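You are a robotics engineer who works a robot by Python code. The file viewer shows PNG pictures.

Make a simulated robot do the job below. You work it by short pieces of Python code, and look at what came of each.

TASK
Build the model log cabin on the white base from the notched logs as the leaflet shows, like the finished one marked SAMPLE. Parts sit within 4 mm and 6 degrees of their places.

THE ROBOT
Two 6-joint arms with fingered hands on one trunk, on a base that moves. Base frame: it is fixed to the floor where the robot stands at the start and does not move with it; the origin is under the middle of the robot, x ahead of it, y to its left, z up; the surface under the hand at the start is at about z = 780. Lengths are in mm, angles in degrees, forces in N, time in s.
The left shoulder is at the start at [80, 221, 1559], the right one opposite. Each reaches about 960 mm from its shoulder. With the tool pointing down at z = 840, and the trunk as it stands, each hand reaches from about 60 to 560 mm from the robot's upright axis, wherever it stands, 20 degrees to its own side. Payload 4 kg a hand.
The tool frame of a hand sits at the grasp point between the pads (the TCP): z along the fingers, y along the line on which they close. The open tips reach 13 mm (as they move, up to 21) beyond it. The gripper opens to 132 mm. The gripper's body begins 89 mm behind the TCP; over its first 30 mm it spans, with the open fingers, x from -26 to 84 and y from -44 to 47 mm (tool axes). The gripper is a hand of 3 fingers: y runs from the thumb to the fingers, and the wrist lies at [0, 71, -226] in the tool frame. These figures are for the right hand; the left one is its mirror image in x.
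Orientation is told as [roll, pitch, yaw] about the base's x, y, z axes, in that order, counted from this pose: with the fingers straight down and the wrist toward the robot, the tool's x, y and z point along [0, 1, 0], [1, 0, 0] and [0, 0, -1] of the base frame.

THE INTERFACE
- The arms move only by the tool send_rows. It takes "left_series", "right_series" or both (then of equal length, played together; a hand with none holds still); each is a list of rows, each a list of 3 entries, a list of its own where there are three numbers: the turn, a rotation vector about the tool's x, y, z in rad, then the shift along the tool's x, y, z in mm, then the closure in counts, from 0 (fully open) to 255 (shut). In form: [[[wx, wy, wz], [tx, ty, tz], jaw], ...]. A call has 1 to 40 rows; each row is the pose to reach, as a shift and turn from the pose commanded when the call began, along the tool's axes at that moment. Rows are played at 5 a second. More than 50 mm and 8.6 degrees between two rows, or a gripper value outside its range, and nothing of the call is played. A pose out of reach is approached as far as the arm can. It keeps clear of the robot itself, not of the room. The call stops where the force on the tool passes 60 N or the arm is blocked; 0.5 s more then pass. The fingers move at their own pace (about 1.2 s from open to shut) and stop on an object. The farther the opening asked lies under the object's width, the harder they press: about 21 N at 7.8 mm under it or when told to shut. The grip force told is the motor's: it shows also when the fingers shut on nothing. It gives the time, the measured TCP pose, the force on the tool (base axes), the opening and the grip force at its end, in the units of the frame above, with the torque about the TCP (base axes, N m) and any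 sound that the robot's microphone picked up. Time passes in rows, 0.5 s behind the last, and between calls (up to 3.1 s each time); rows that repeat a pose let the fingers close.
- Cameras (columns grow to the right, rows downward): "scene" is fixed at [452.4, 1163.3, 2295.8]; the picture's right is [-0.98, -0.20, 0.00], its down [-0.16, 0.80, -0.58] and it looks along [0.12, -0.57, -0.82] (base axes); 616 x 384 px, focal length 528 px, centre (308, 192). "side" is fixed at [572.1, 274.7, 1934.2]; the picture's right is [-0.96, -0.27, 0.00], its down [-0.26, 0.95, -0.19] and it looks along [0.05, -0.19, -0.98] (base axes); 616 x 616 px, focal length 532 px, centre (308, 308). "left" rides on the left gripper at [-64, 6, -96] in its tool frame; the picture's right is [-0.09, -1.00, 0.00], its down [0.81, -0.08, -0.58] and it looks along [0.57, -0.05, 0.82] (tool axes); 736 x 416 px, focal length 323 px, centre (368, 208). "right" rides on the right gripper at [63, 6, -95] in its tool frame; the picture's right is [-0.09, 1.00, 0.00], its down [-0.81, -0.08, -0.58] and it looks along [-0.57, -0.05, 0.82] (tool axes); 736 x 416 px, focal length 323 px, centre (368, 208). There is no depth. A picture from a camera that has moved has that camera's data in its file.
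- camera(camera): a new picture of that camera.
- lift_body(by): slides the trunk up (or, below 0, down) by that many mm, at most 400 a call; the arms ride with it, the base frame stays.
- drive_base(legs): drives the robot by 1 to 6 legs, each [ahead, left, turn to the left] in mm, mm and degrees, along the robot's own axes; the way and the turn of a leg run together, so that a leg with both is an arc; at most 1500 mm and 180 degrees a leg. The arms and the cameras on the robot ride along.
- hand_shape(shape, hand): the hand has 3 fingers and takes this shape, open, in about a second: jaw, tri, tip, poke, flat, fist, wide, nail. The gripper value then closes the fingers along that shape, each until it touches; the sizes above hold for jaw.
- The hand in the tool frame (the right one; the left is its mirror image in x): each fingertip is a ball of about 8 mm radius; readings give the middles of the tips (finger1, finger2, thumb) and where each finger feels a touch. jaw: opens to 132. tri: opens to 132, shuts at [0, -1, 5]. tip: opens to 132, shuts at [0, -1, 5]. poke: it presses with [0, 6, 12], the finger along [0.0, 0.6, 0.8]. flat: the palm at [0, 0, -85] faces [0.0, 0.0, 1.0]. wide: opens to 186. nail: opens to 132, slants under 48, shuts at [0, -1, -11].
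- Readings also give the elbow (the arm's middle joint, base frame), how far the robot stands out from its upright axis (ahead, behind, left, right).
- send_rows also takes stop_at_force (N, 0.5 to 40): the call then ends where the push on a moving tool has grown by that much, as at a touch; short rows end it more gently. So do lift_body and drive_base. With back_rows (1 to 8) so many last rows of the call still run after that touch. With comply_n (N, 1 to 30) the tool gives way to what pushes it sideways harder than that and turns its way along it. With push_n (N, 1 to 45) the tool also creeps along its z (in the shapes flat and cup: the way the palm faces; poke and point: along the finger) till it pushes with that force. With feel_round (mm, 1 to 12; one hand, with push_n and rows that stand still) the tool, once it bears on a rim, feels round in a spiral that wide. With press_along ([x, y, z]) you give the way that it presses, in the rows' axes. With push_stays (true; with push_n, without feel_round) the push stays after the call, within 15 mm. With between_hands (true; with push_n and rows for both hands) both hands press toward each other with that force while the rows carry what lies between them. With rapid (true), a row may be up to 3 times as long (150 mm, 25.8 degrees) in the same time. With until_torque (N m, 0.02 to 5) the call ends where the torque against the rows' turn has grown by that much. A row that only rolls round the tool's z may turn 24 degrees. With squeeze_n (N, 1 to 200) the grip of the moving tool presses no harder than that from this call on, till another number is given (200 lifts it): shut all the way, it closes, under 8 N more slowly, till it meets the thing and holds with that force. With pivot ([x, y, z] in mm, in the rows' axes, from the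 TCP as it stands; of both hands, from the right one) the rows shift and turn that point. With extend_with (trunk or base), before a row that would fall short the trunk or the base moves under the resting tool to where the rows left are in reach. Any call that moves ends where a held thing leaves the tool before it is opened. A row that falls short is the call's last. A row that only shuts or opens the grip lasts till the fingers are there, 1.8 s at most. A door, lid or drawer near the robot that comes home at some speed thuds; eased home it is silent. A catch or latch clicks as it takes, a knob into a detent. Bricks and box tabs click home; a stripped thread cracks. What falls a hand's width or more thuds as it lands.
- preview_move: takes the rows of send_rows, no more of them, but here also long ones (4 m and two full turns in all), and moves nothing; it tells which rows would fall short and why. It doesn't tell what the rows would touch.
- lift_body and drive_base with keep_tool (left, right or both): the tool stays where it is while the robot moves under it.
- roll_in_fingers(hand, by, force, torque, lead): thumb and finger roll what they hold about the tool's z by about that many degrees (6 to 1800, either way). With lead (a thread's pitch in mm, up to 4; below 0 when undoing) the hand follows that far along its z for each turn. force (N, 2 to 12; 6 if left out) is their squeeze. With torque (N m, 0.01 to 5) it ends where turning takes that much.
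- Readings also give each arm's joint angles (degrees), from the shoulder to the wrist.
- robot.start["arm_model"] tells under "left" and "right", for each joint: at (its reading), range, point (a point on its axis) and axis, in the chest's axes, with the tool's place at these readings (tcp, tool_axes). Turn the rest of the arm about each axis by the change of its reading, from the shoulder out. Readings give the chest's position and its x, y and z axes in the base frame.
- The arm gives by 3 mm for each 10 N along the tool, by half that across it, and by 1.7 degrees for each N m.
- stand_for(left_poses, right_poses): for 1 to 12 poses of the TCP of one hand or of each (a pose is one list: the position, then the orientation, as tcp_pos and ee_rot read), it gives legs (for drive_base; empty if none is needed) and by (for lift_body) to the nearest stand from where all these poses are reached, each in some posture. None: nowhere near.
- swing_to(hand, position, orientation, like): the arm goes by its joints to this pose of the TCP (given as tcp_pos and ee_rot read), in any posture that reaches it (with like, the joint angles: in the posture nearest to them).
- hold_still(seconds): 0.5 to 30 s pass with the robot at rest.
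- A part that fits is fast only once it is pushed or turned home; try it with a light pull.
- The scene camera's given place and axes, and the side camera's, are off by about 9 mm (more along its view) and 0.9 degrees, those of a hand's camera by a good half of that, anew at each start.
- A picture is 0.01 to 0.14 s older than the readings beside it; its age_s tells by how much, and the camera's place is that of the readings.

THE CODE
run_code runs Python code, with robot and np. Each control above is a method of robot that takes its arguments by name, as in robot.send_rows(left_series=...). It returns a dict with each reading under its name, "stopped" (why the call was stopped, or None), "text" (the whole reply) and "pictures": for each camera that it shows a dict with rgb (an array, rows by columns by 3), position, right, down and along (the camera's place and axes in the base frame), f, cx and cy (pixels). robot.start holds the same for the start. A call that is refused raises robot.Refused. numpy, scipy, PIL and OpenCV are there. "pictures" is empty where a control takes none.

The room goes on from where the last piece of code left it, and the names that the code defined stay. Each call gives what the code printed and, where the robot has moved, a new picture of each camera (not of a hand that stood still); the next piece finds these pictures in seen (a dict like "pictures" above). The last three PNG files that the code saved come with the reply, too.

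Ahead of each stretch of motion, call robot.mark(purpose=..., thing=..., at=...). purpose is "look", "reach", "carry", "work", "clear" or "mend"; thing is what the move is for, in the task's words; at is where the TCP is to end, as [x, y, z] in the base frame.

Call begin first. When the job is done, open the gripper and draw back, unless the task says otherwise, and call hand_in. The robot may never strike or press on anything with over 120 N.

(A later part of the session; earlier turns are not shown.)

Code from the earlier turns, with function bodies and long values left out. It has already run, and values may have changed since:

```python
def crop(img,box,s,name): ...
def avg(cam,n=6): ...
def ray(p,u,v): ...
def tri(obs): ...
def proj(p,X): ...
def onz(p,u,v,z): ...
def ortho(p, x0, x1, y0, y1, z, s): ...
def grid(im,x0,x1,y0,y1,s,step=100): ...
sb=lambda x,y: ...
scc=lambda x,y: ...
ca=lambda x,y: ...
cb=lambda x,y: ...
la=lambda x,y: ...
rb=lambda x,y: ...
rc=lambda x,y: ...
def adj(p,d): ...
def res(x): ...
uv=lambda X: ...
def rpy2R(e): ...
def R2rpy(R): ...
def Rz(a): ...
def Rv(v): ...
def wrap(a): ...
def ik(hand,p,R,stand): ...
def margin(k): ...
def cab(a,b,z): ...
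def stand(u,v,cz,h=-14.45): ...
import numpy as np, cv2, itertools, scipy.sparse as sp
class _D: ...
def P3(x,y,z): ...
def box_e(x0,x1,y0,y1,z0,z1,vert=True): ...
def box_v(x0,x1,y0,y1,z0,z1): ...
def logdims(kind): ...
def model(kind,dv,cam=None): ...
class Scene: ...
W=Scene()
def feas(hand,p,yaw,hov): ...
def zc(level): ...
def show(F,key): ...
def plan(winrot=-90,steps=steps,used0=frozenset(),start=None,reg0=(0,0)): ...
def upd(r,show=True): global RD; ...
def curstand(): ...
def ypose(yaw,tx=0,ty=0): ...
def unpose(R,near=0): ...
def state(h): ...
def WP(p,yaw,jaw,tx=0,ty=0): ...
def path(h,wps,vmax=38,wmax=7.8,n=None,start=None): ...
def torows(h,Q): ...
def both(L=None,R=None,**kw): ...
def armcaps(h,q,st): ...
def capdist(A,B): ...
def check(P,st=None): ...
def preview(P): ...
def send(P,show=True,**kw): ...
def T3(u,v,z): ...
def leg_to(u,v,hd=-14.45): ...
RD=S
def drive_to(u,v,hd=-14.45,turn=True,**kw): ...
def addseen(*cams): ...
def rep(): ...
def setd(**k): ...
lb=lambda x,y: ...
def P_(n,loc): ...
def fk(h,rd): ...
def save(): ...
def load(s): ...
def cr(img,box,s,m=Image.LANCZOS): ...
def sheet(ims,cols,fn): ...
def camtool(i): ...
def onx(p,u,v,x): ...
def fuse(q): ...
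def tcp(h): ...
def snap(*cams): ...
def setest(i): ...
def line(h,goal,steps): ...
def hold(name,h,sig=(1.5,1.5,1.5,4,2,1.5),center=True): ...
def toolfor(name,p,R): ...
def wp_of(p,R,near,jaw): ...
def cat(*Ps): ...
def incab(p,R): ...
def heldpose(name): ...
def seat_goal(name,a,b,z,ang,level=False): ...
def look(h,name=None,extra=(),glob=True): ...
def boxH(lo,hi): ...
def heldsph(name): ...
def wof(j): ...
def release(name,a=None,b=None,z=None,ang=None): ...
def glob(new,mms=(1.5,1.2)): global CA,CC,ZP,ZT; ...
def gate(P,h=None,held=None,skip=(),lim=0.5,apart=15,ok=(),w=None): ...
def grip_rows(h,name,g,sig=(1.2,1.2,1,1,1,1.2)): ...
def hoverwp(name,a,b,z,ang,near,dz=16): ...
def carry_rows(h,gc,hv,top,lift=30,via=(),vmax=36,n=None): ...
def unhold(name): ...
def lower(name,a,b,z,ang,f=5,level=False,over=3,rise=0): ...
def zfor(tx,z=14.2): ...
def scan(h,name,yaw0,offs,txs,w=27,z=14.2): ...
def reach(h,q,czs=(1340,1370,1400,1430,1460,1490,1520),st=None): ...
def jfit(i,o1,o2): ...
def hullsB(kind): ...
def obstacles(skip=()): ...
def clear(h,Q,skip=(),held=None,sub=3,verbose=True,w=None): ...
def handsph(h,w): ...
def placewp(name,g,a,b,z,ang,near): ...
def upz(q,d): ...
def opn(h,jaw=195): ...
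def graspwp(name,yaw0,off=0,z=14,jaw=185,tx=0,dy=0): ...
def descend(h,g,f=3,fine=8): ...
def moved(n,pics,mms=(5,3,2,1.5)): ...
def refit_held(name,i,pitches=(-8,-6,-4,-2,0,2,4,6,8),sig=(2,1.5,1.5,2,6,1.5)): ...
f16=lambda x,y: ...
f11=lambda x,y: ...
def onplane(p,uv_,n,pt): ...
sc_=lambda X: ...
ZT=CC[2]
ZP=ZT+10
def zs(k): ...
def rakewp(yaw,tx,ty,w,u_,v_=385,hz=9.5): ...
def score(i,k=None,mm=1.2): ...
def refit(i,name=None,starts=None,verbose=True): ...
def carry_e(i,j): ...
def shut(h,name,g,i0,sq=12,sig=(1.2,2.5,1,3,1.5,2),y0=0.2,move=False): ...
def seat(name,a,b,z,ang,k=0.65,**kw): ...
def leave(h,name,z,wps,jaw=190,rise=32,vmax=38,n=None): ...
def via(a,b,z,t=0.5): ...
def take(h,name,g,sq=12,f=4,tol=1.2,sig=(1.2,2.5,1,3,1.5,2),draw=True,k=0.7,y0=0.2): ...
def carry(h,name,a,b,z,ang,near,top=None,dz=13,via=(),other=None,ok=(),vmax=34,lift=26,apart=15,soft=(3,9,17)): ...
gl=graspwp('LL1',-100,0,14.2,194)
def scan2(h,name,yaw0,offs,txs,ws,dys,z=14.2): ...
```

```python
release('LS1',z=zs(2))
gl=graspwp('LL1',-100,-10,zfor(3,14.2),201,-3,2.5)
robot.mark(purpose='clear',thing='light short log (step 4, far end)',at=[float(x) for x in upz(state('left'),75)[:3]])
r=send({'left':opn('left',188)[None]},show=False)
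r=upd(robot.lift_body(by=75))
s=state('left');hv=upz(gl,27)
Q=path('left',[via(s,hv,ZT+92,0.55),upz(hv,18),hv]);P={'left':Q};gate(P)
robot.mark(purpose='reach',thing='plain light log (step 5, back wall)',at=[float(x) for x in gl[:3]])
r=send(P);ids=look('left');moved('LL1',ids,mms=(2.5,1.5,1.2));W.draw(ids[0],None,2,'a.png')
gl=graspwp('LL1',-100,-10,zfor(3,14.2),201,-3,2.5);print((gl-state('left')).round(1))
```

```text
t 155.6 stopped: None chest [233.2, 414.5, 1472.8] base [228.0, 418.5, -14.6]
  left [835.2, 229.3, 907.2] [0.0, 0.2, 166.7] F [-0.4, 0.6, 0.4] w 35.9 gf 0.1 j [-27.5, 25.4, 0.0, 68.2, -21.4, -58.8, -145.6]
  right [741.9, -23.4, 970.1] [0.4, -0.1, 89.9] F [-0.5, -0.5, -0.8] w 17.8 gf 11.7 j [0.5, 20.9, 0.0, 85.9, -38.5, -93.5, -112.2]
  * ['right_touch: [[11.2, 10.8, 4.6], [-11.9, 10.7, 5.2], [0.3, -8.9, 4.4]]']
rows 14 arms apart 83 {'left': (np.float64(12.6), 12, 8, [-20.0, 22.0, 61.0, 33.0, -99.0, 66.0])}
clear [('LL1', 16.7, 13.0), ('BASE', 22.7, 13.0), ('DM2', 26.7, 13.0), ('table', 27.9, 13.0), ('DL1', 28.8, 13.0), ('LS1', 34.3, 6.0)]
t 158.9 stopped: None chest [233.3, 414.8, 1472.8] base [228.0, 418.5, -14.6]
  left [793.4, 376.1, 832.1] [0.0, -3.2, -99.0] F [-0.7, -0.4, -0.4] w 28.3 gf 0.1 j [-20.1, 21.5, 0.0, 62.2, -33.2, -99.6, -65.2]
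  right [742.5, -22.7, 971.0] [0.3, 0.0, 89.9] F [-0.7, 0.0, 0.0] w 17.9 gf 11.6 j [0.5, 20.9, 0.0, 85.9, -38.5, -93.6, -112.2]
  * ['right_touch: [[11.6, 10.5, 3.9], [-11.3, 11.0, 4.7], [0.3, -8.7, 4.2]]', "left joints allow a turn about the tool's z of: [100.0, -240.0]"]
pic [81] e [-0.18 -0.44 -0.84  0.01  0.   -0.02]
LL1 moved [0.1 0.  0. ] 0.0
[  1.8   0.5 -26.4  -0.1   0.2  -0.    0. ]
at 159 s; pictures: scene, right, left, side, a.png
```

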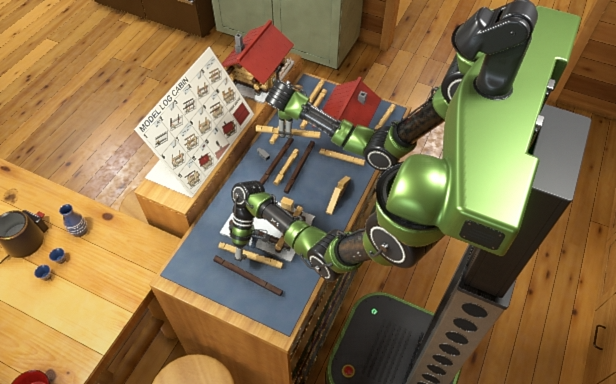

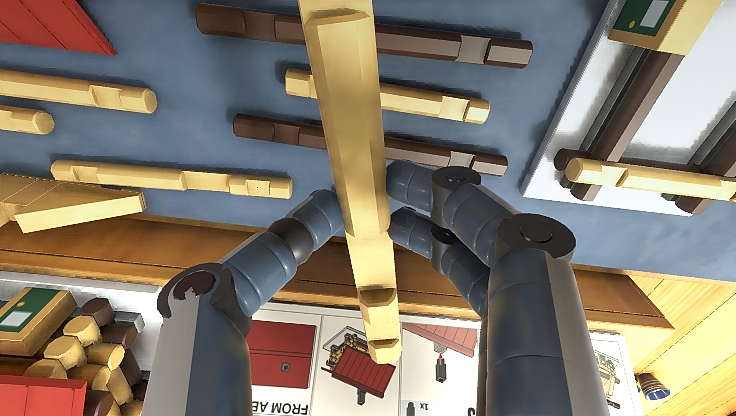

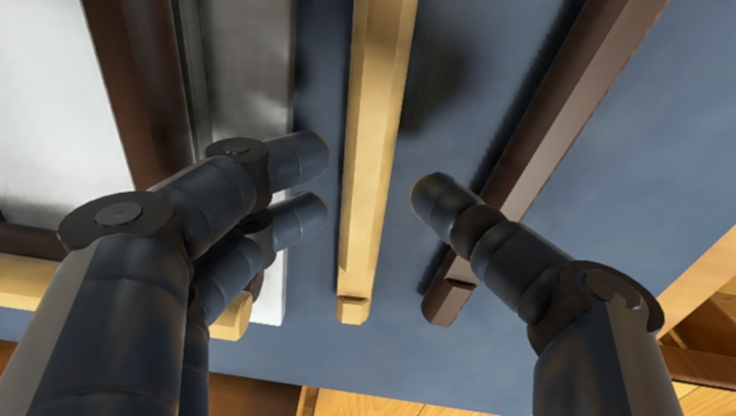

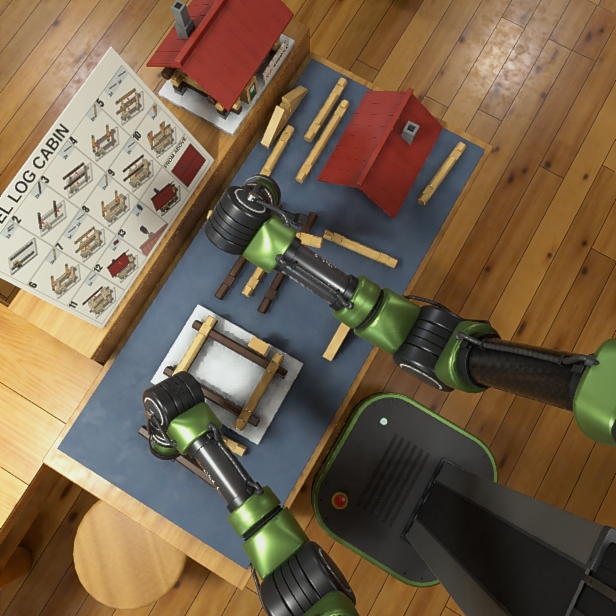

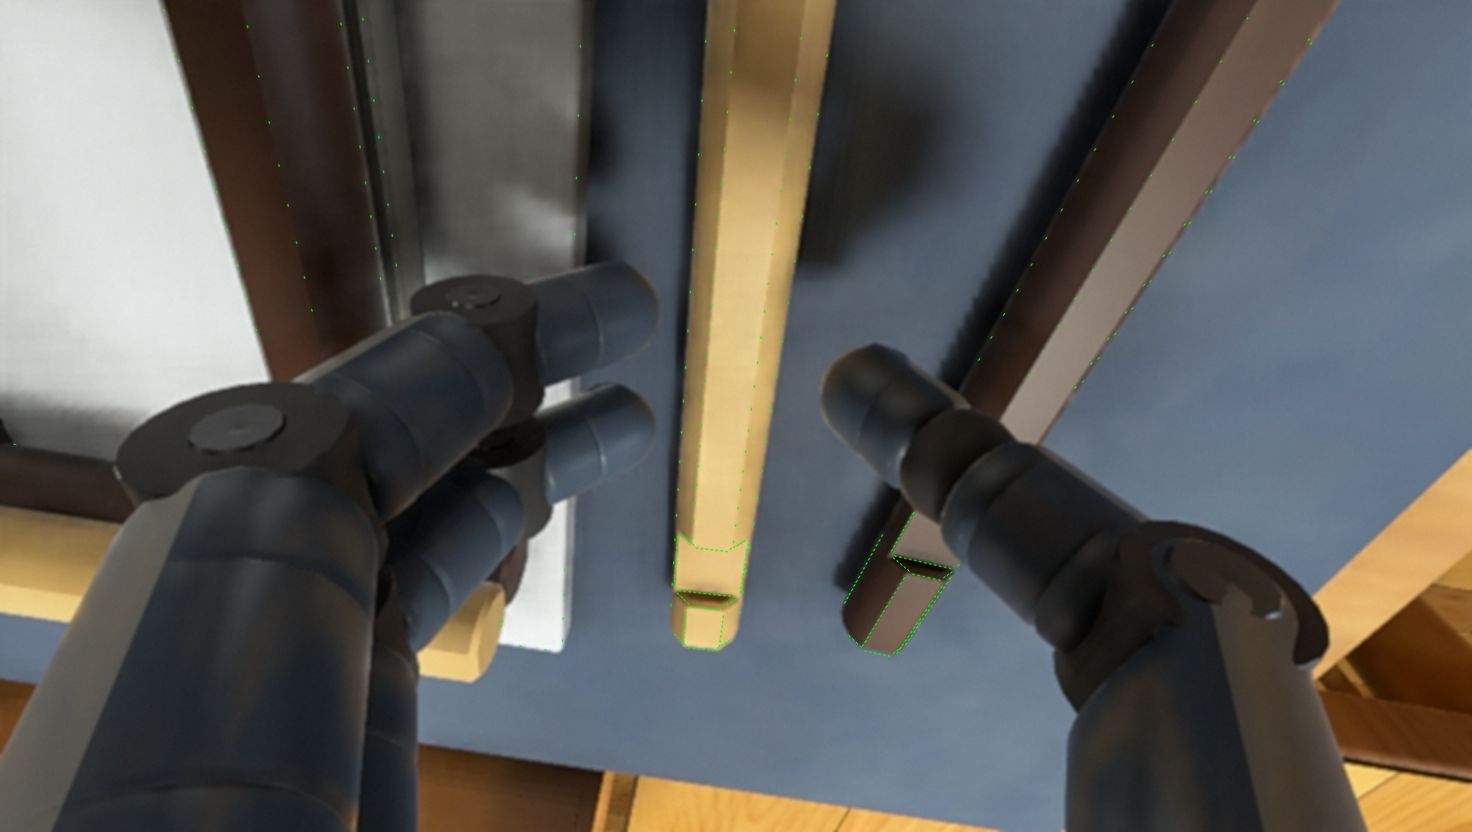

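```python
gl=graspwp('LL1',-100,-10,zfor(3,14.0),201,-3,1.8)
ids=take('left','LL1',gl,sq=9);print(RD['left_fingertips'])
```

```text
clear [('table', 0.7, 8.0), ('LL1', 1.9, 8.0), ('BASE', 2.1, 8.0), ('DL1', 12.4, 8.0), ('DM2', 17.5, 8.0), ('LS1', 38.8, 8.0)]
shift [  1.2  -0.1 -26.6  -0.1   0.2  -0. ]
t 160.9 stopped: None chest [233.2, 415.0, 1472.8] base [228.0, 418.5, -14.6]
  left [795.1, 376.6, 803.7] [0.0, -3.2, -99.2] F [0.4, 0.1, 0.1] w 28.3 gf 0.2 j [-19.8, 23.3, 0.0, 54.9, -32.9, -94.8, -62.5]
  right [742.4, -22.6, 971.1] [0.3, 0.0, 89.9] F [-0.1, -0.2, -0.4] w 17.5 gf 12.1 j [0.5, 20.9, 0.0, 85.9, -38.5, -93.6, -112.2]
  * ['right_touch: [[11.1, 11.4, 3.6], [-12.2, 10.9, 4.2], [0.8, -8.8, 4.6]]', "left joints allow a turn about the tool's z of: [100.0, -240.0]"]
pic [82] e [ 0.66 -0.92  0.2   0.02 -0.02  0.02]
left to go [-0.8 -1.1 -0.3  0.   0.2 -0.1]
t 162.1 stopped: None chest [233.3, 415.0, 1472.8] base [228.0, 418.5, -14.6]
  left [795.1, 376.6, 803.7] [0.0, -3.2, -99.2] F [0.4, -0.1, -0.4] w 15.7 gf 9.0 j [-19.8, 23.3, 0.0, 54.9, -32.9, -94.8, -62.5]
  right [742.5, -22.6, 971.0] [0.3, 0.0, 89.9] F [0.4, -0.2, -0.3] w 17.5 gf 12.1 j [0.5, 20.9, 0.0, 85.9, -38.5, -93.6, -112.2]
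  * ['left_mean force: [0.14, -0.12, 0.01]', 'left_touch: [[-11.6, 10.1, 6.3], [12.5, 11.2, 5.6], [-0.6, -9.5, 3.7]]', 'right_mean force: [-0.22, -0.13, -0.07]', 'right_touch: [[10.6, 11.3, 4.5], [-11.8, 10.4, 4.8], [-0.5, -8.9, 4.1]]', "left joints allow a turn about the tool's z of: [100.0, -240.0]"]
LL1 in hand [-10.39   0.16   5.2 ] cabin [  -2.71  131.37   -9.67 -177.1    -0.23   -1.54] score 54
[[-11.9, 16.1, 5.6], [11.4, 17.4, 5.0], [-0.3, -15.6, 3.1]]
at 162 s; pictures: scene, left, side, a.png
```

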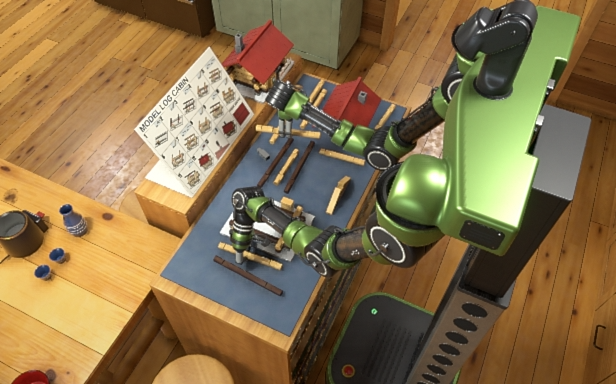

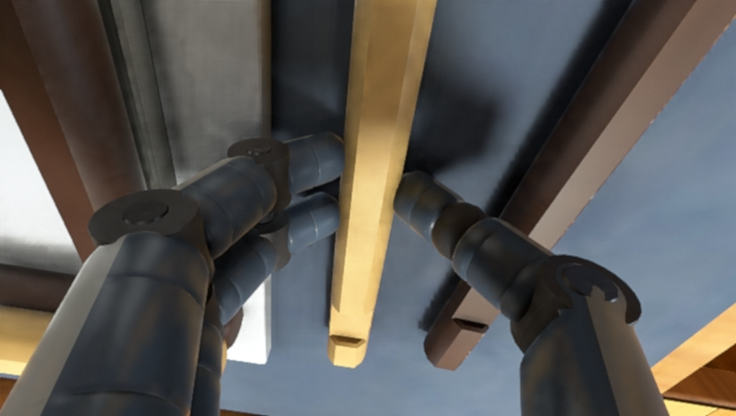

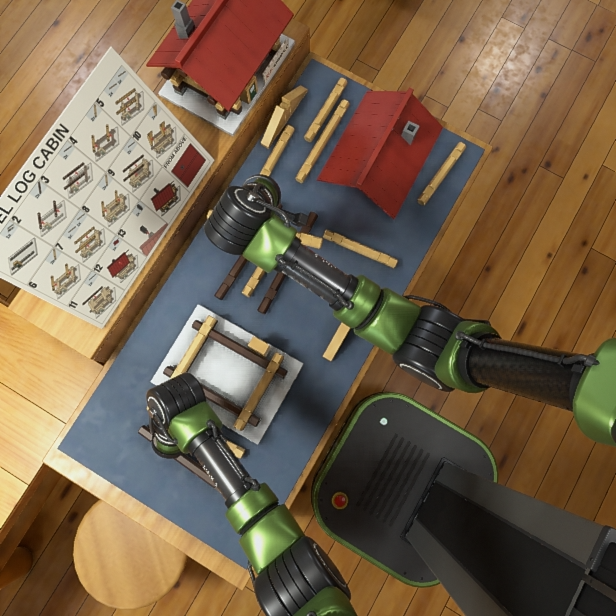

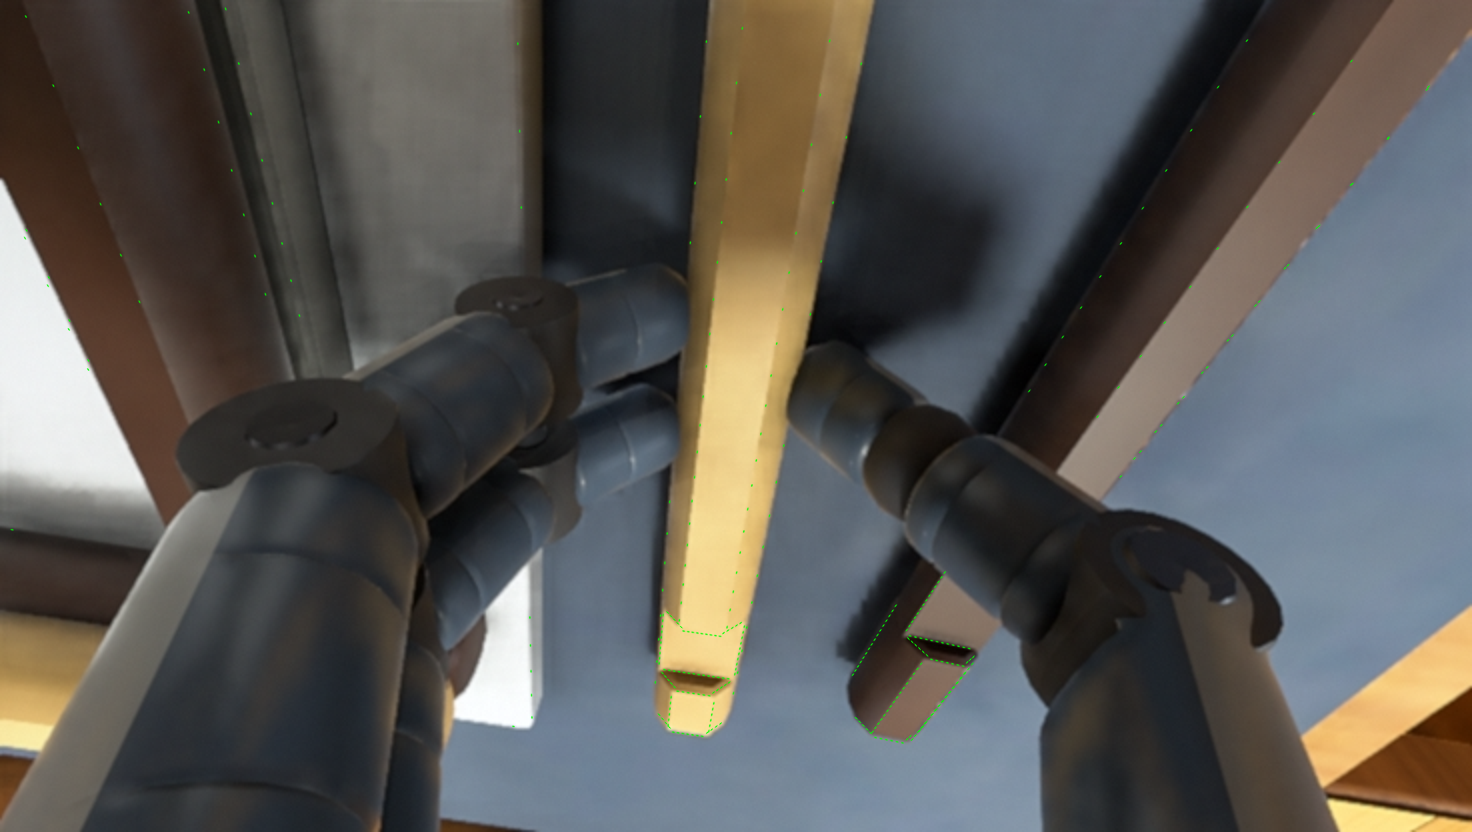

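```python
hv=hoverwp('LL1',0.3,55.5,zs(3),180.4,-103,dz=13);gc=opn('left',255)
pre=np.array([upz(gc,d) for d in (3,9,19)]);up=upz(gc,48);m=via(gc,hv,hv[2]+9,0.45);h2=via(gc,hv,hv[2]+6,0.92)
Q=np.vstack([pre,path('left',[up,m,h2,hv],start=pre[-1],vmax=18)]);P={'left':Q};gate(P,'left',held='LL1');print(Q.round(1))
robot.mark(purpose='carry',thing='plain light log (step 5, back wall)',at=[float(x) for x in upz(hv,-13)[:3]])
r=send(P);ids=look('left','LL1');W.draw(ids[0],None,2,'a.png')
```

```text
rows 11 arms apart 103 {'left': (np.float64(10.2), 7, 4, [-27.0, 27.0, 59.0, 31.0, -103.0, 63.0])}
clear [('*table', 2.4, 0.0), ('table', 4.2, 0.0), ('*LS1', 7.6, 10.0), ('*LS2', 7.7, 10.0), ('BASE', 9.1, 0.0), ('*DM2', 12.3, 10.0), ('DL1', 17.0, 0.0)]
[[ 795.4  376.3  807.1  -99.2   -3.2    0.1  255. ]
 [ 795.4  376.3  813.1  -99.2   -3.2    0.1  255. ]
 [ 795.4  376.3  823.1  -99.2   -3.2    0.1  255. ]
 [ 795.4  376.3  831.2  -99.2   -3.2    0.1  255. ]
 [ 795.4  376.3  847.3  -99.2   -3.2    0.1  255. ]
 [ 794.   369.   859.9  -99.4   -3.3    0.1  255. ]
 [ 791.1  354.2  865.5  -99.9   -3.7    0.1  255. ]
 [ 788.   338.6  867.1 -100.5   -4.     0.2  255. ]
 [ 784.9  322.8  866.3 -101.    -4.3    0.2  255. ]
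 [ 781.8  307.2  863.9 -101.5   -4.6    0.3  255. ]
 [ 780.7  301.8  858.1 -101.7   -4.7    0.3  255. ]]
t 164.8 stopped: None chest [233.2, 414.5, 1472.8] base [228.0, 418.5, -14.6]
  left [781.0, 301.7, 857.1] [0.3, -4.5, -101.8] F [0.4, 0.4, -0.6] w 15.7 gf 8.8 j [-26.9, 26.8, 0.0, 58.7, -31.3, -102.6, -62.4]
  right [742.3, -22.9, 971.0] [0.3, 0.0, 89.9] F [0.0, 0.2, -0.4] w 17.5 gf 12.1 j [0.5, 20.9, 0.0, 86.0, -38.5, -93.6, -112.2]
  * ['left_touch: [[-11.1, 10.4, 5.7], [12.0, 10.8, 5.9], [-0.5, -9.8, 3.9]]', 'right_touch: [[10.8, 10.7, 4.1], [-12.6, 11.0, 4.9], [-0.3, -8.6, 3.5]]', "left joints allow a turn about the tool's z of: [100.0, -60.0]"]
pic [84] e [-0.52  0.28  0.52 -0.04  0.01 -0.05]
LL1 in hand [-10.38  -0.8   15.03] cabin [  0.7   55.11  43.19 179.98   1.18  -0.69]
at 165 s; pictures: scene, left, side, a.png
```

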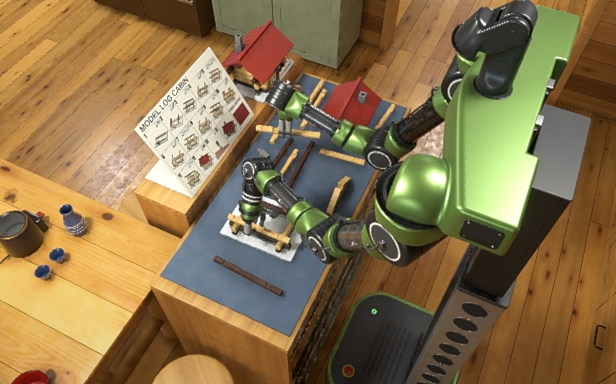

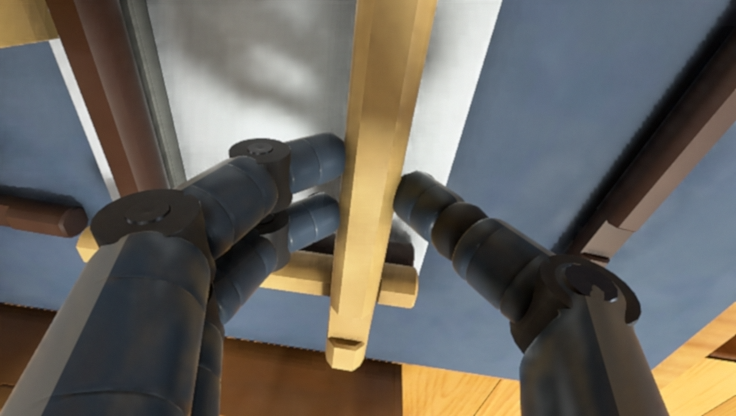

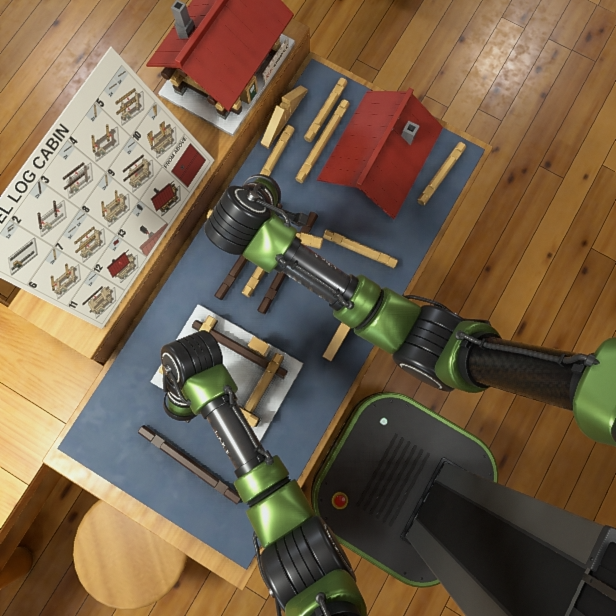

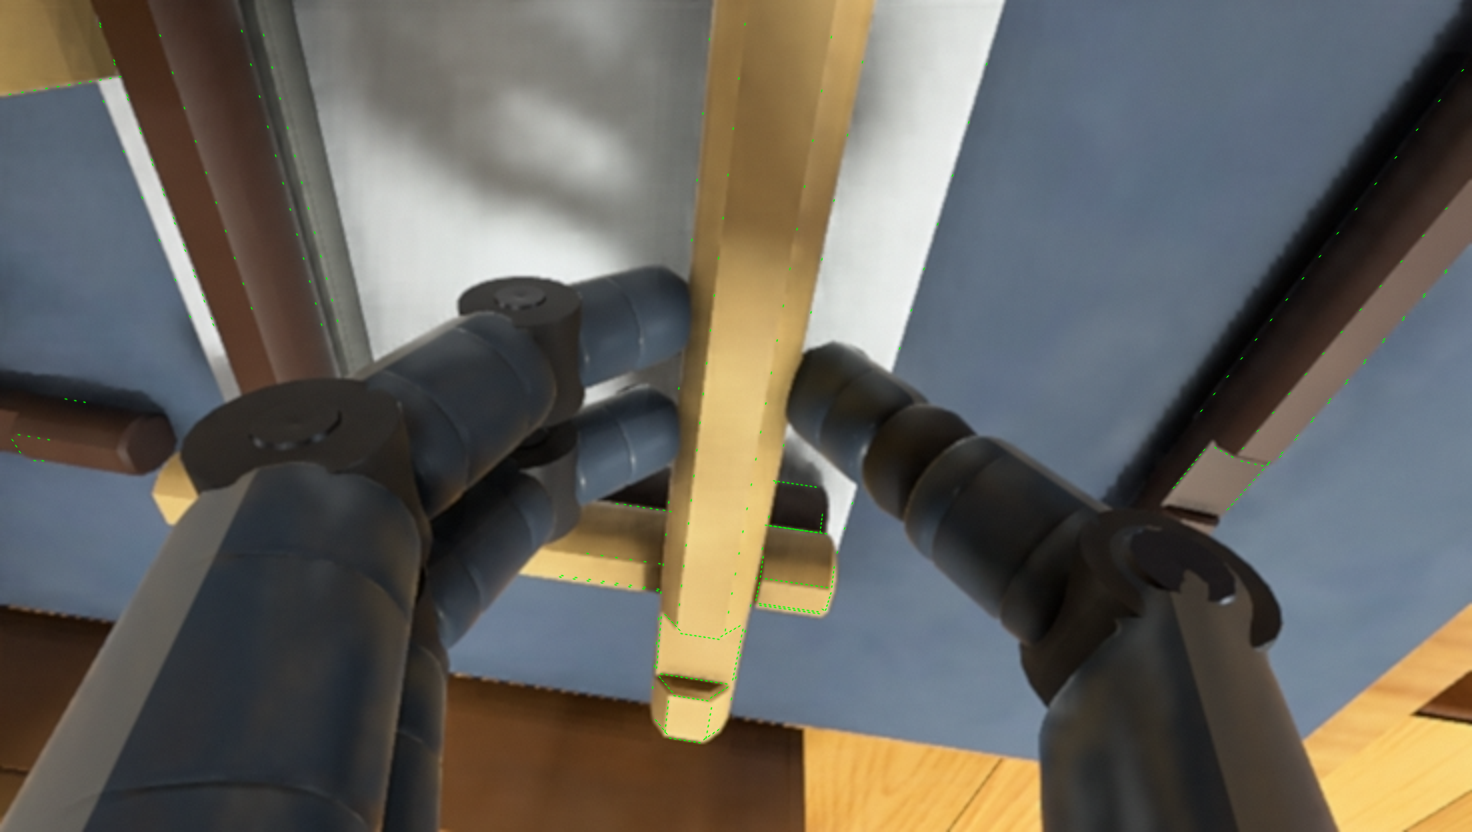

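```python
ids=seat('LL1',0.3,55.5,zs(3),180.4,level=True)
```

```text
shift [  0.16   0.48 -12.11   0.51  -0.66  -1.2 ]
t 167.8 stopped: stopped in row 12 (left hand): the force on the tool changed by as much as was asked; the commanded pose now lies on the row's line, as far along as the tool got chest [233.2, 414.7, 1472.8] base [228.0, 418.5, -14.6]
  left [780.7, 302.5, 846.9] [-1.0, -5.2, -101.3] F [0.6, 1.1, 1.3] w 16.1 gf 9.1 j [-26.4, 27.5, 0.0, 55.7, -29.9, -101.1, -61.8]
  right [742.5, -22.8, 971.1] [0.3, 0.0, 89.9] F [-0.3, -0.2, 0.2] w 17.5 gf 11.6 j [0.5, 20.9, 0.0, 85.9, -38.5, -93.6, -112.2]
  * ['left_touch: [[-10.5, 10.0, 5.5], [12.1, 10.0, 5.1], [-0.4, -10.3, 4.6]]', 'right_touch: [[11.3, 11.5, 4.3], [-11.4, 10.7, 4.2], [-0.1, -9.7, 4.5]]', "left joints allow a turn about the tool's z of: [100.0, -240.0]", "stopped in row 12 (left hand): the force on the tool changed by as much as was asked; the commanded pose now lies on the row's line, as far along as the tool got"]
height over seat 1.6 torque [-0.01, -0.01, 0.02]
pic [85] e [-0.06 -0.22 -0.07 -0.1  -0.   -0.05]
LL1 in hand [-10.31  -1.08  14.85] cabin [  -0.16   55.87   32.45 -179.47   -0.11    0.6 ]
at 168 s; pictures: scene, left, side, a.png
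```

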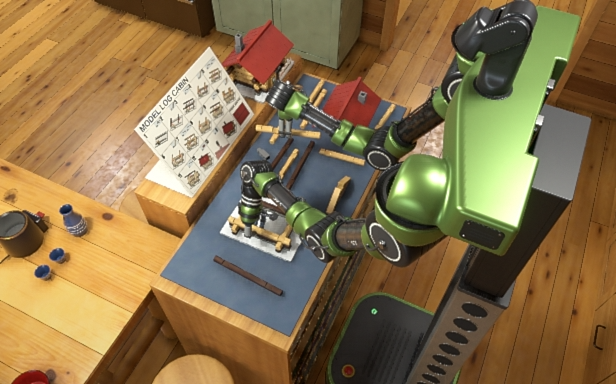

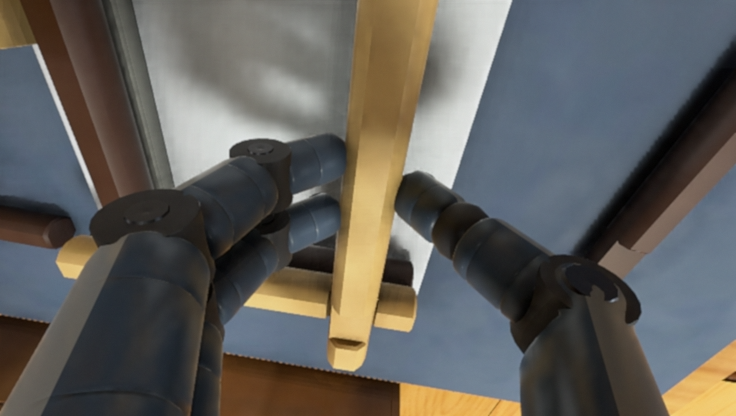

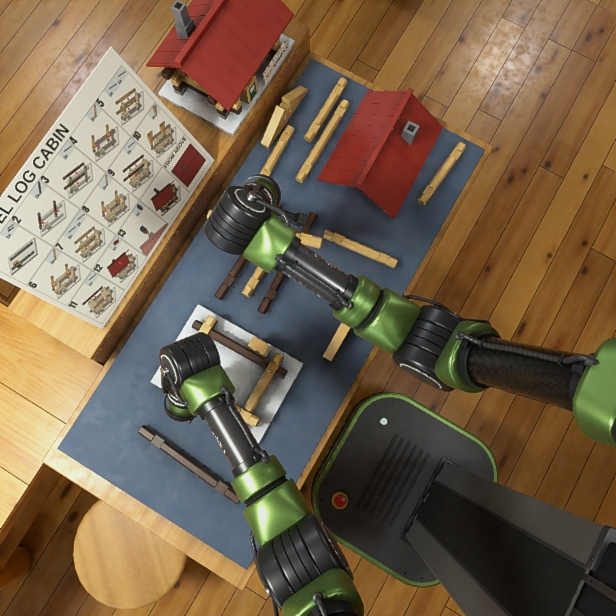

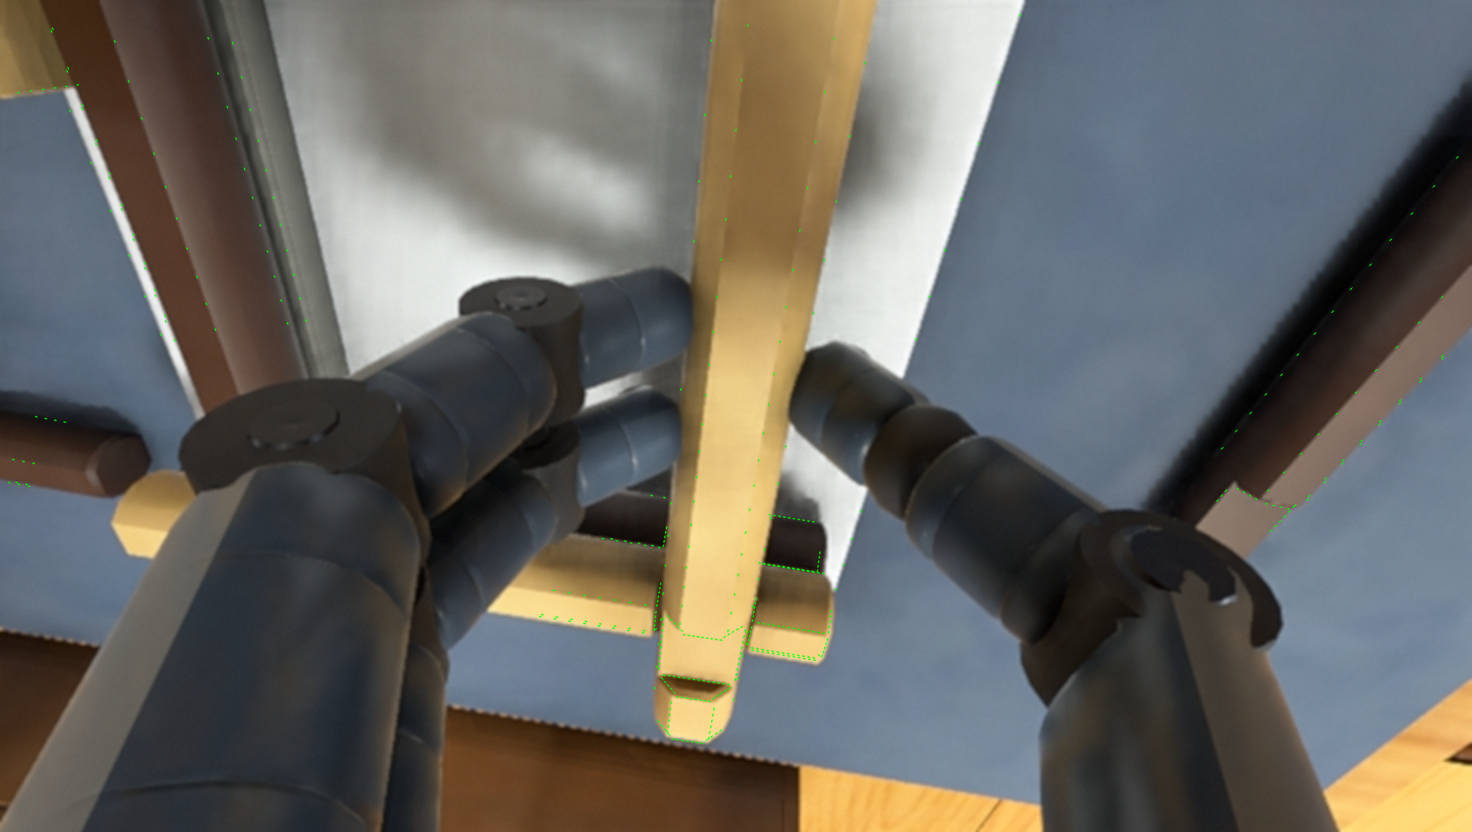

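```python
for n in ['LS3','LS4','DL2','DL3','LW2','LL2','LS5','LS6','G1','G2','CH','ROOF','DL1']:
    p,a=W.get(n);print(n,uv(p),round(a+14.45,1))
scan2('left','LS3',-193,[-20,0,20],[-3,0,3],[26],[0])
g=graspwp('LS3',-193,0,14.2,200);reach('left',g);reach('left',upz(g,80))
g=graspwp('LS3',167,0,14.2,200);reach('right',g)
g=graspwp('LS4',80,0,14.2,200);print(g);reach('right',g)
scan2('right','LS4',80,[0],[0],[36],[0])
for a in (-80,80):
    q=WP(cab(a,0,ZP+zs(4)+14),166.6,255);reach('right',q);q[3]=-193.4;reach('left',q)
```

```text
LS3 [725.8 184.5 789.1] 90.0
LS4 [564.1  54.4 789.1] 186.2
DL2 [771.5 180.5 789.1] 89.1
DL3 [684.  160.7 789.1] 93.1
LW2 [835.5  -5.  789.1] 93.3
LL2 [ 762.3 -123.8  789.1] 91.2
LS5 [ 492.  -190.6  789.1] 84.6
LS6 [ 794.7 -194.4  789.1] 90.8
G1 [506.4 214.3 789.1] 90.0
G2 [ 869.3 -133.7  789.1] 88.6
CH [842.8 163.1 789.1] 157.5
ROOF [ 635.  -166.1  789.1] 92.2
DL1 [639.8 625.4 789.1] 176.2
LS3 off -20 tx -3 w 26 dy 0 [('DL3', -1.5), ('DL2', 0.3), ('table', 1.1)]
LS3 off -20 tx 0 w 26 dy 0 [('DL3', -3.6), ('table', 1.3), ('DL2', 1.4)]
LS3 off -20 tx 3 w 26 dy 0 [('DL3', -4.5), ('table', 1.1), ('DL2', 3.3)]
LS3 off 0 tx -3 w 26 dy 0 [('DL3', -0.7), ('DL2', 0.5), ('table', 1.1)]
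LS3 off 0 tx 0 w 26 dy 0 [('DL3', -2.7), ('table', 1.3), ('DL2', 1.6)]
LS3 off 0 tx 3 w 26 dy 0 [('DL3', -3.7), ('table', 1.1), ('DL2', 3.6)]
LS3 off 20 tx -3 w 26 dy 0 [('DL3', 0.1), ('DL2', 0.8), ('table', 1.1)]
LS3 off 20 tx 0 w 26 dy 0 [('DL3', -2.0), ('table', 1.3), ('DL2', 1.9)]
LS3 off 20 tx 3 w 26 dy 0 [('DL3', -3.1), ('table', 1.1), ('DL2', 3.8)]
1340:-13(1.03,-49,113) 1370:-20(1.04,-48,111) 1400:-28(1.06,-46,109) 1430:-36(1.08,-45,108) 1460:-45(1.11,-43,106) 1490:-54(1.13,-42,104) 1520:-63(1.15,-41,102)
1340:4(0.99,-62,124) 1370:-2(1.00,-52,116) 1400:-8(1.02,-51,114) 1430:-15(1.03,-49,112) 1460:-22(1.05,-47,111) 1490:-30(1.07,-46,109) 1520:-39(1.09,-44,107)
1340:-1(0.77,-65,173) 1370:-0(0.79,-60,172) 1400:0(0.82,-55,172) 1430:1(0.84,-50,171) 1460:2(0.87,-45,170) 1490:2(0.90,-39,170) 1520:4(0.93,-33,168)
[559.85171001 -88.10462782 803.30277133  81.78215948   0.           0.         200.        ]
1340:26(0.67,-89,-119) 1370:30(0.70,-85,-116) 1400:34(0.73,-81,-113) 1430:38(0.76,-77,-110) 1460:42(0.79,-73,-107) 1490:46(0.82,-69,-104) 1520:50(0.85,-65,-100)
LS4 off 0 tx 0 w 36 dy 0 [('table', 1.3), ('ROOF', 35.2), ('G1', 40.7)]
1340:18(0.63,-81,-154) 1370:20(0.65,-76,-152) 1400:22(0.68,-71,-150) 1430:24(0.71,-66,-148) 1460:26(0.74,-62,-146) 1490:28(0.77,-57,-144) 1520:30(0.80,-52,-142)
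1340:27(0.67,-83,145) 1370:29(0.69,-78,143) 1400:31(0.72,-74,141) 1430:34(0.74,-69,138) 1460:36(0.77,-65,136) 1490:39(0.80,-60,133) 1520:42(0.83,-56,130)
1340:13(0.80,-71,-159) 1370:14(0.82,-66,-158) 1400:15(0.84,-62,-157) 1430:17(0.87,-57,-155) 1460:19(0.89,-52,-153) 1490:21(0.92,-47,-151) 1520:21(0.94,-41,-148)
1340:21(0.83,-71,151) 1370:23(0.85,-67,149) 1400:24(0.87,-62,148) 1430:26(0.89,-57,146) 1460:29(0.92,-52,143) 1490:22(0.94,-47,140) 1520:12(0.97,-40,135)
at 168 s; pictures: none, as the robot has not moved
```

```python
parkL=WP(T3(640,760,ZT+130),-100,188)
QL=leave('left','LL1',zs(3)+0.3,[parkL],jaw=190,rise=34,vmax=36)
hv=hoverwp('LW1',0.2,-54.7,zs(3),0.4,77,dz=19);s=state('right');print(hv.round(1),len(QL))
m=via(s,hv,hv[2]+50,0.6);h2=via(s,hv,hv[2]+20,0.98)
QR=path('right',[m,h2,hv],vmax=26);d=5
QR=np.vstack([np.tile(s,(d,1)),QR]);n=max(len(QL),len(QR));QL=np.vstack([QL,np.tile(QL[-1],(n-len(QL),1))])
P={'left':QL,'right':QR};gate(P,'right',held='LW1',ok=('LL1',));print(QR.round(1))
```

```text
[744.7 194.6 863.   76.6  -2.2   0.3 255. ] 11
rows 16 arms apart 102 {'left': (np.float64(4.2), 4, 8, [1.0, 10.0, 92.0, 41.0, -102.0, 96.0]), 'right': (np.float64(9.8), 13, 4, [23.0, 21.0, 67.0, -36.0, -102.0, -72.0])}
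clear [('LL1', 6.4, 0.0), ('DM2', 13.6, 0.0), ('BASE', 25.3, 0.0)]
clear [('*BASE', 5.3, 15.0), ('BASE', 9.4, 15.0), ('*LS1', 12.6, 15.0), ('*LS2', 12.7, 15.0), ('*DM1', 20.0, 15.0), ('DM1', 23.3, 15.0), ('*DS1', 30.5, 15.0)]
[[742.5 -22.8 971.1  89.9   0.    0.3 255. ]
 [742.5 -22.8 971.1  89.9   0.    0.3 255. ]
 [742.5 -22.8 971.1  89.9   0.    0.3 255. ]
 [742.5 -22.8 971.1  89.9   0.    0.3 255. ]
 [742.5 -22.8 971.1  89.9   0.    0.3 255. ]
 [742.6 -11.5 965.5  89.2  -0.1   0.3 255. ]
 [742.8  11.3 954.6  87.8  -0.3   0.3 255. ]
 [743.1  34.3 944.   86.4  -0.6   0.3 255. ]
 [743.3  57.4 933.8  85.   -0.8   0.3 255. ]
 [743.5  80.6 923.9  83.6  -1.1   0.3 255. ]
 [743.8 104.  914.4  82.1  -1.3   0.3 255. ]
 [744.  128.1 906.7  80.7  -1.5   0.3 255. ]
 [744.3 152.7 900.9  79.2  -1.8   0.3 255. ]
 [744.5 176.7 893.4  77.7  -2.    0.3 255. ]
 [744.7 192.8 875.5  76.7  -2.2   0.3 255. ]
 [744.7 194.6 863.   76.6  -2.2   0.3 255. ]]
at 168 s; pictures: none, as the robot has not moved
```

```python
preview(P)
robot.mark(purpose='carry',thing='window log, cut up (step 5, front wall)',at=[float(x) for x in upz(hv,-19)[:3]])
r=send(P);ids=look('right','LW1',extra=('side',));W.draw(ids[0],None,2,'a.png')
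```

```text
every row is in reach
left fingertips at the last pose, as now bent (base frame): [[795.0, 564.0, 914.0], [818.0, 558.0, 914.0], [812.0, 592.0, 915.0]]
right fingertips at the last pose, as now bent (base frame): [[738.0, 215.0, 859.0], [761.0, 210.0, 860.0], [742.0, 181.0, 859.0]]
t 173.1 stopped: None chest [231.9, 416.0, 1471.4] base [228.0, 418.5, -14.6]
  left [809.1, 575.8, 918.9] [-0.2, -0.1, -100.0] F [0.4, -0.4, -0.4] w 35.1 gf 0.1 j [1.2, 9.9, 0.0, 92.4, -41.0, -101.7, -95.4]
  right [745.5, 193.3, 862.1] [0.2, -2.2, 76.8] F [-0.1, 0.0, -1.2] w 17.4 gf 12.3 j [-22.7, 21.1, 0.0, 67.8, -35.6, -102.0, -72.4]
  * ['right_touch: [[11.4, 11.2, 4.2], [-10.6, 10.6, 7.0], [-0.2, -8.5, 4.6]]', "left joints allow a turn about the tool's z of: [70.0, -20.0]", "right joints allow a turn about the tool's z of: [30.0, -90.0]"]
pic [86, 87] e [-0.36  0.56  0.03  0.07 -0.02  0.02]
LW1 in hand [ 0.34  0.53 13.59] cabin [  1.01 -55.72  50.04   0.87   1.3    1.02]
at 173 s; pictures: scene, right, left, side, a.png
```

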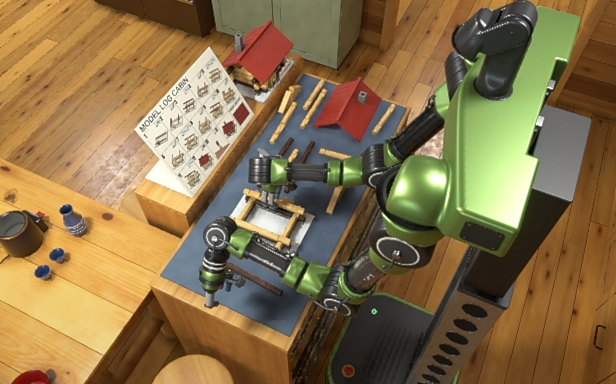

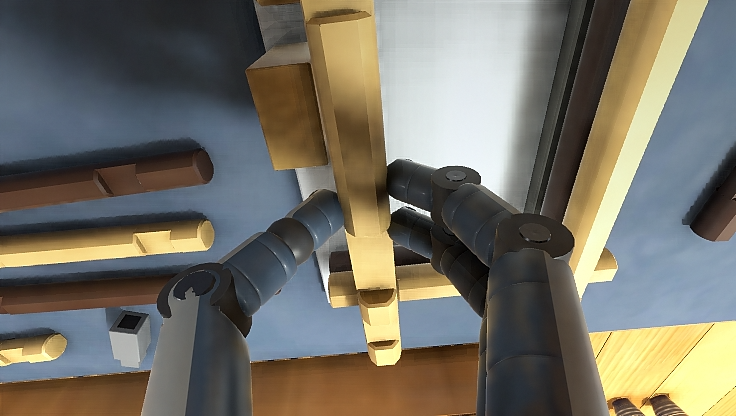

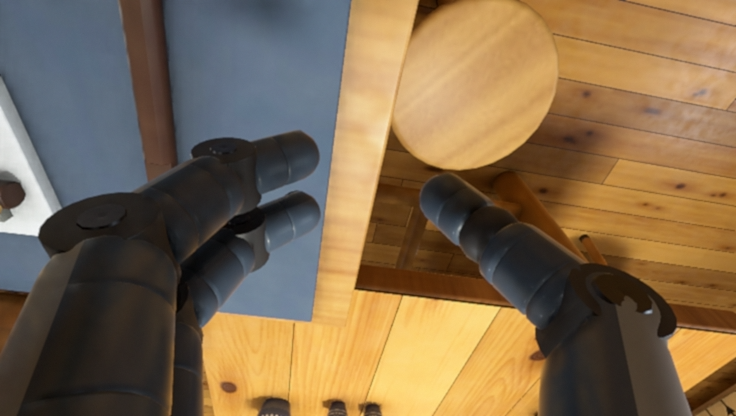

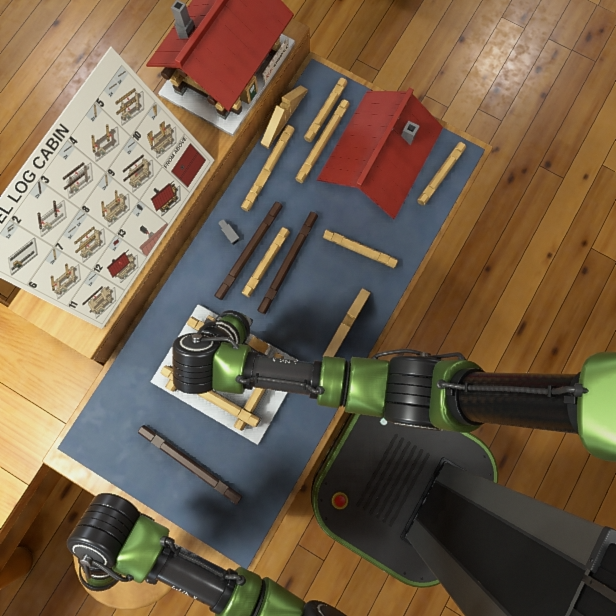

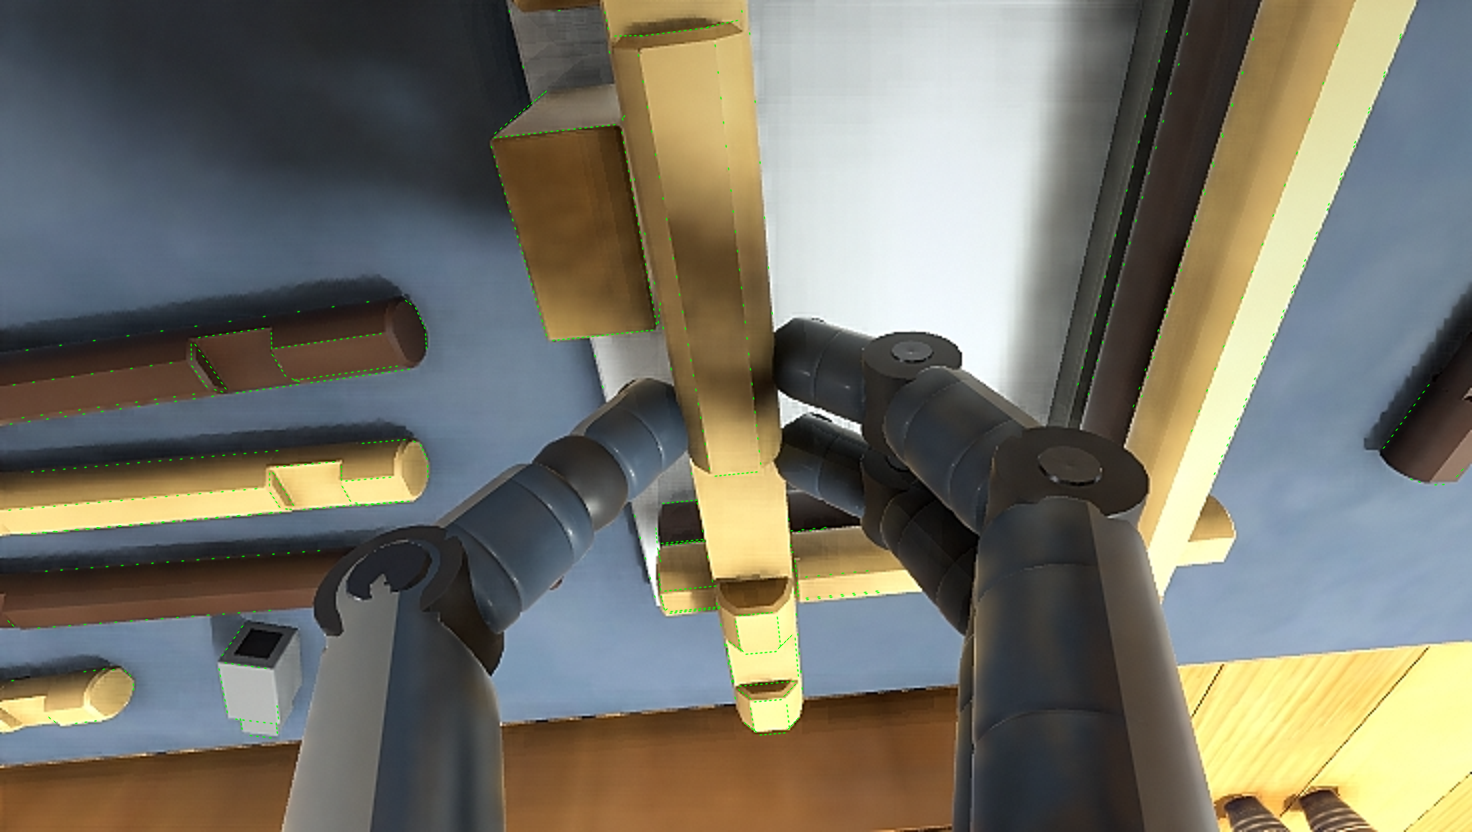

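```python
g=seat_goal('LW1',0.2,-54.7,zs(3),0.4,True);clear('right',np.array([state('right'),g]),held='LW1')
ids=seat('LW1',0.2,-54.7,zs(3),0.4,level=True)
```

```text
clear [('*LS1', -4.3, 1.0), ('*LS2', -4.3, 1.0), ('*DM1', 1.0, 1.0), ('*BASE', 2.8, 0.3), ('DM1', 6.8, 1.0), ('BASE', 7.5, 1.0), ('*DS1', 12.6, 1.0)]
shift [ -0.62   1.07 -18.72  -0.41   1.01  -1.31]
t 176.0 stopped: stopped in row 12 (right hand): the force on the tool changed by as much as was asked; the commanded pose now lies on the row's line, as far along as the tool got chest [232.0, 415.9, 1471.4] base [228.0, 418.5, -14.6]
  left [809.3, 575.6, 918.8] [-0.2, -0.1, -100.0] F [-1.0, -0.9, 0.6] w 35.1 gf 0.1 j [1.2, 10.0, 0.0, 92.3, -40.9, -101.7, -95.3]
  right [744.5, 196.7, 847.9] [-1.2, -1.3, 76.2] F [0.9, 0.7, 1.0] w 17.4 gf 12.1 j [-23.7, 21.1, 0.0, 65.2, -36.3, -100.0, -68.9]
  * ['right_touch: [[11.8, 10.3, 3.9], [-10.8, 11.2, 6.2], [0.7, -9.0, 5.1]]', "right joints allow a turn about the tool's z of: [40.0, -100.0]", "stopped in row 12 (right hand): the force on the tool changed by as much as was asked; the commanded pose now lies on the row's line, as far along as the tool got"]
height over seat 3.9 torque [0.03, 0.01, 0.0]
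pic [88] e [-0.02  0.58 -0.3   0.06 -0.01 -0.02]
LW1 in hand [ 0.57  0.56 13.53] cabin [ -0.25 -52.61  34.93  -0.06   1.07   0.38]
at 176 s; pictures: scene, right, side, a.png
```

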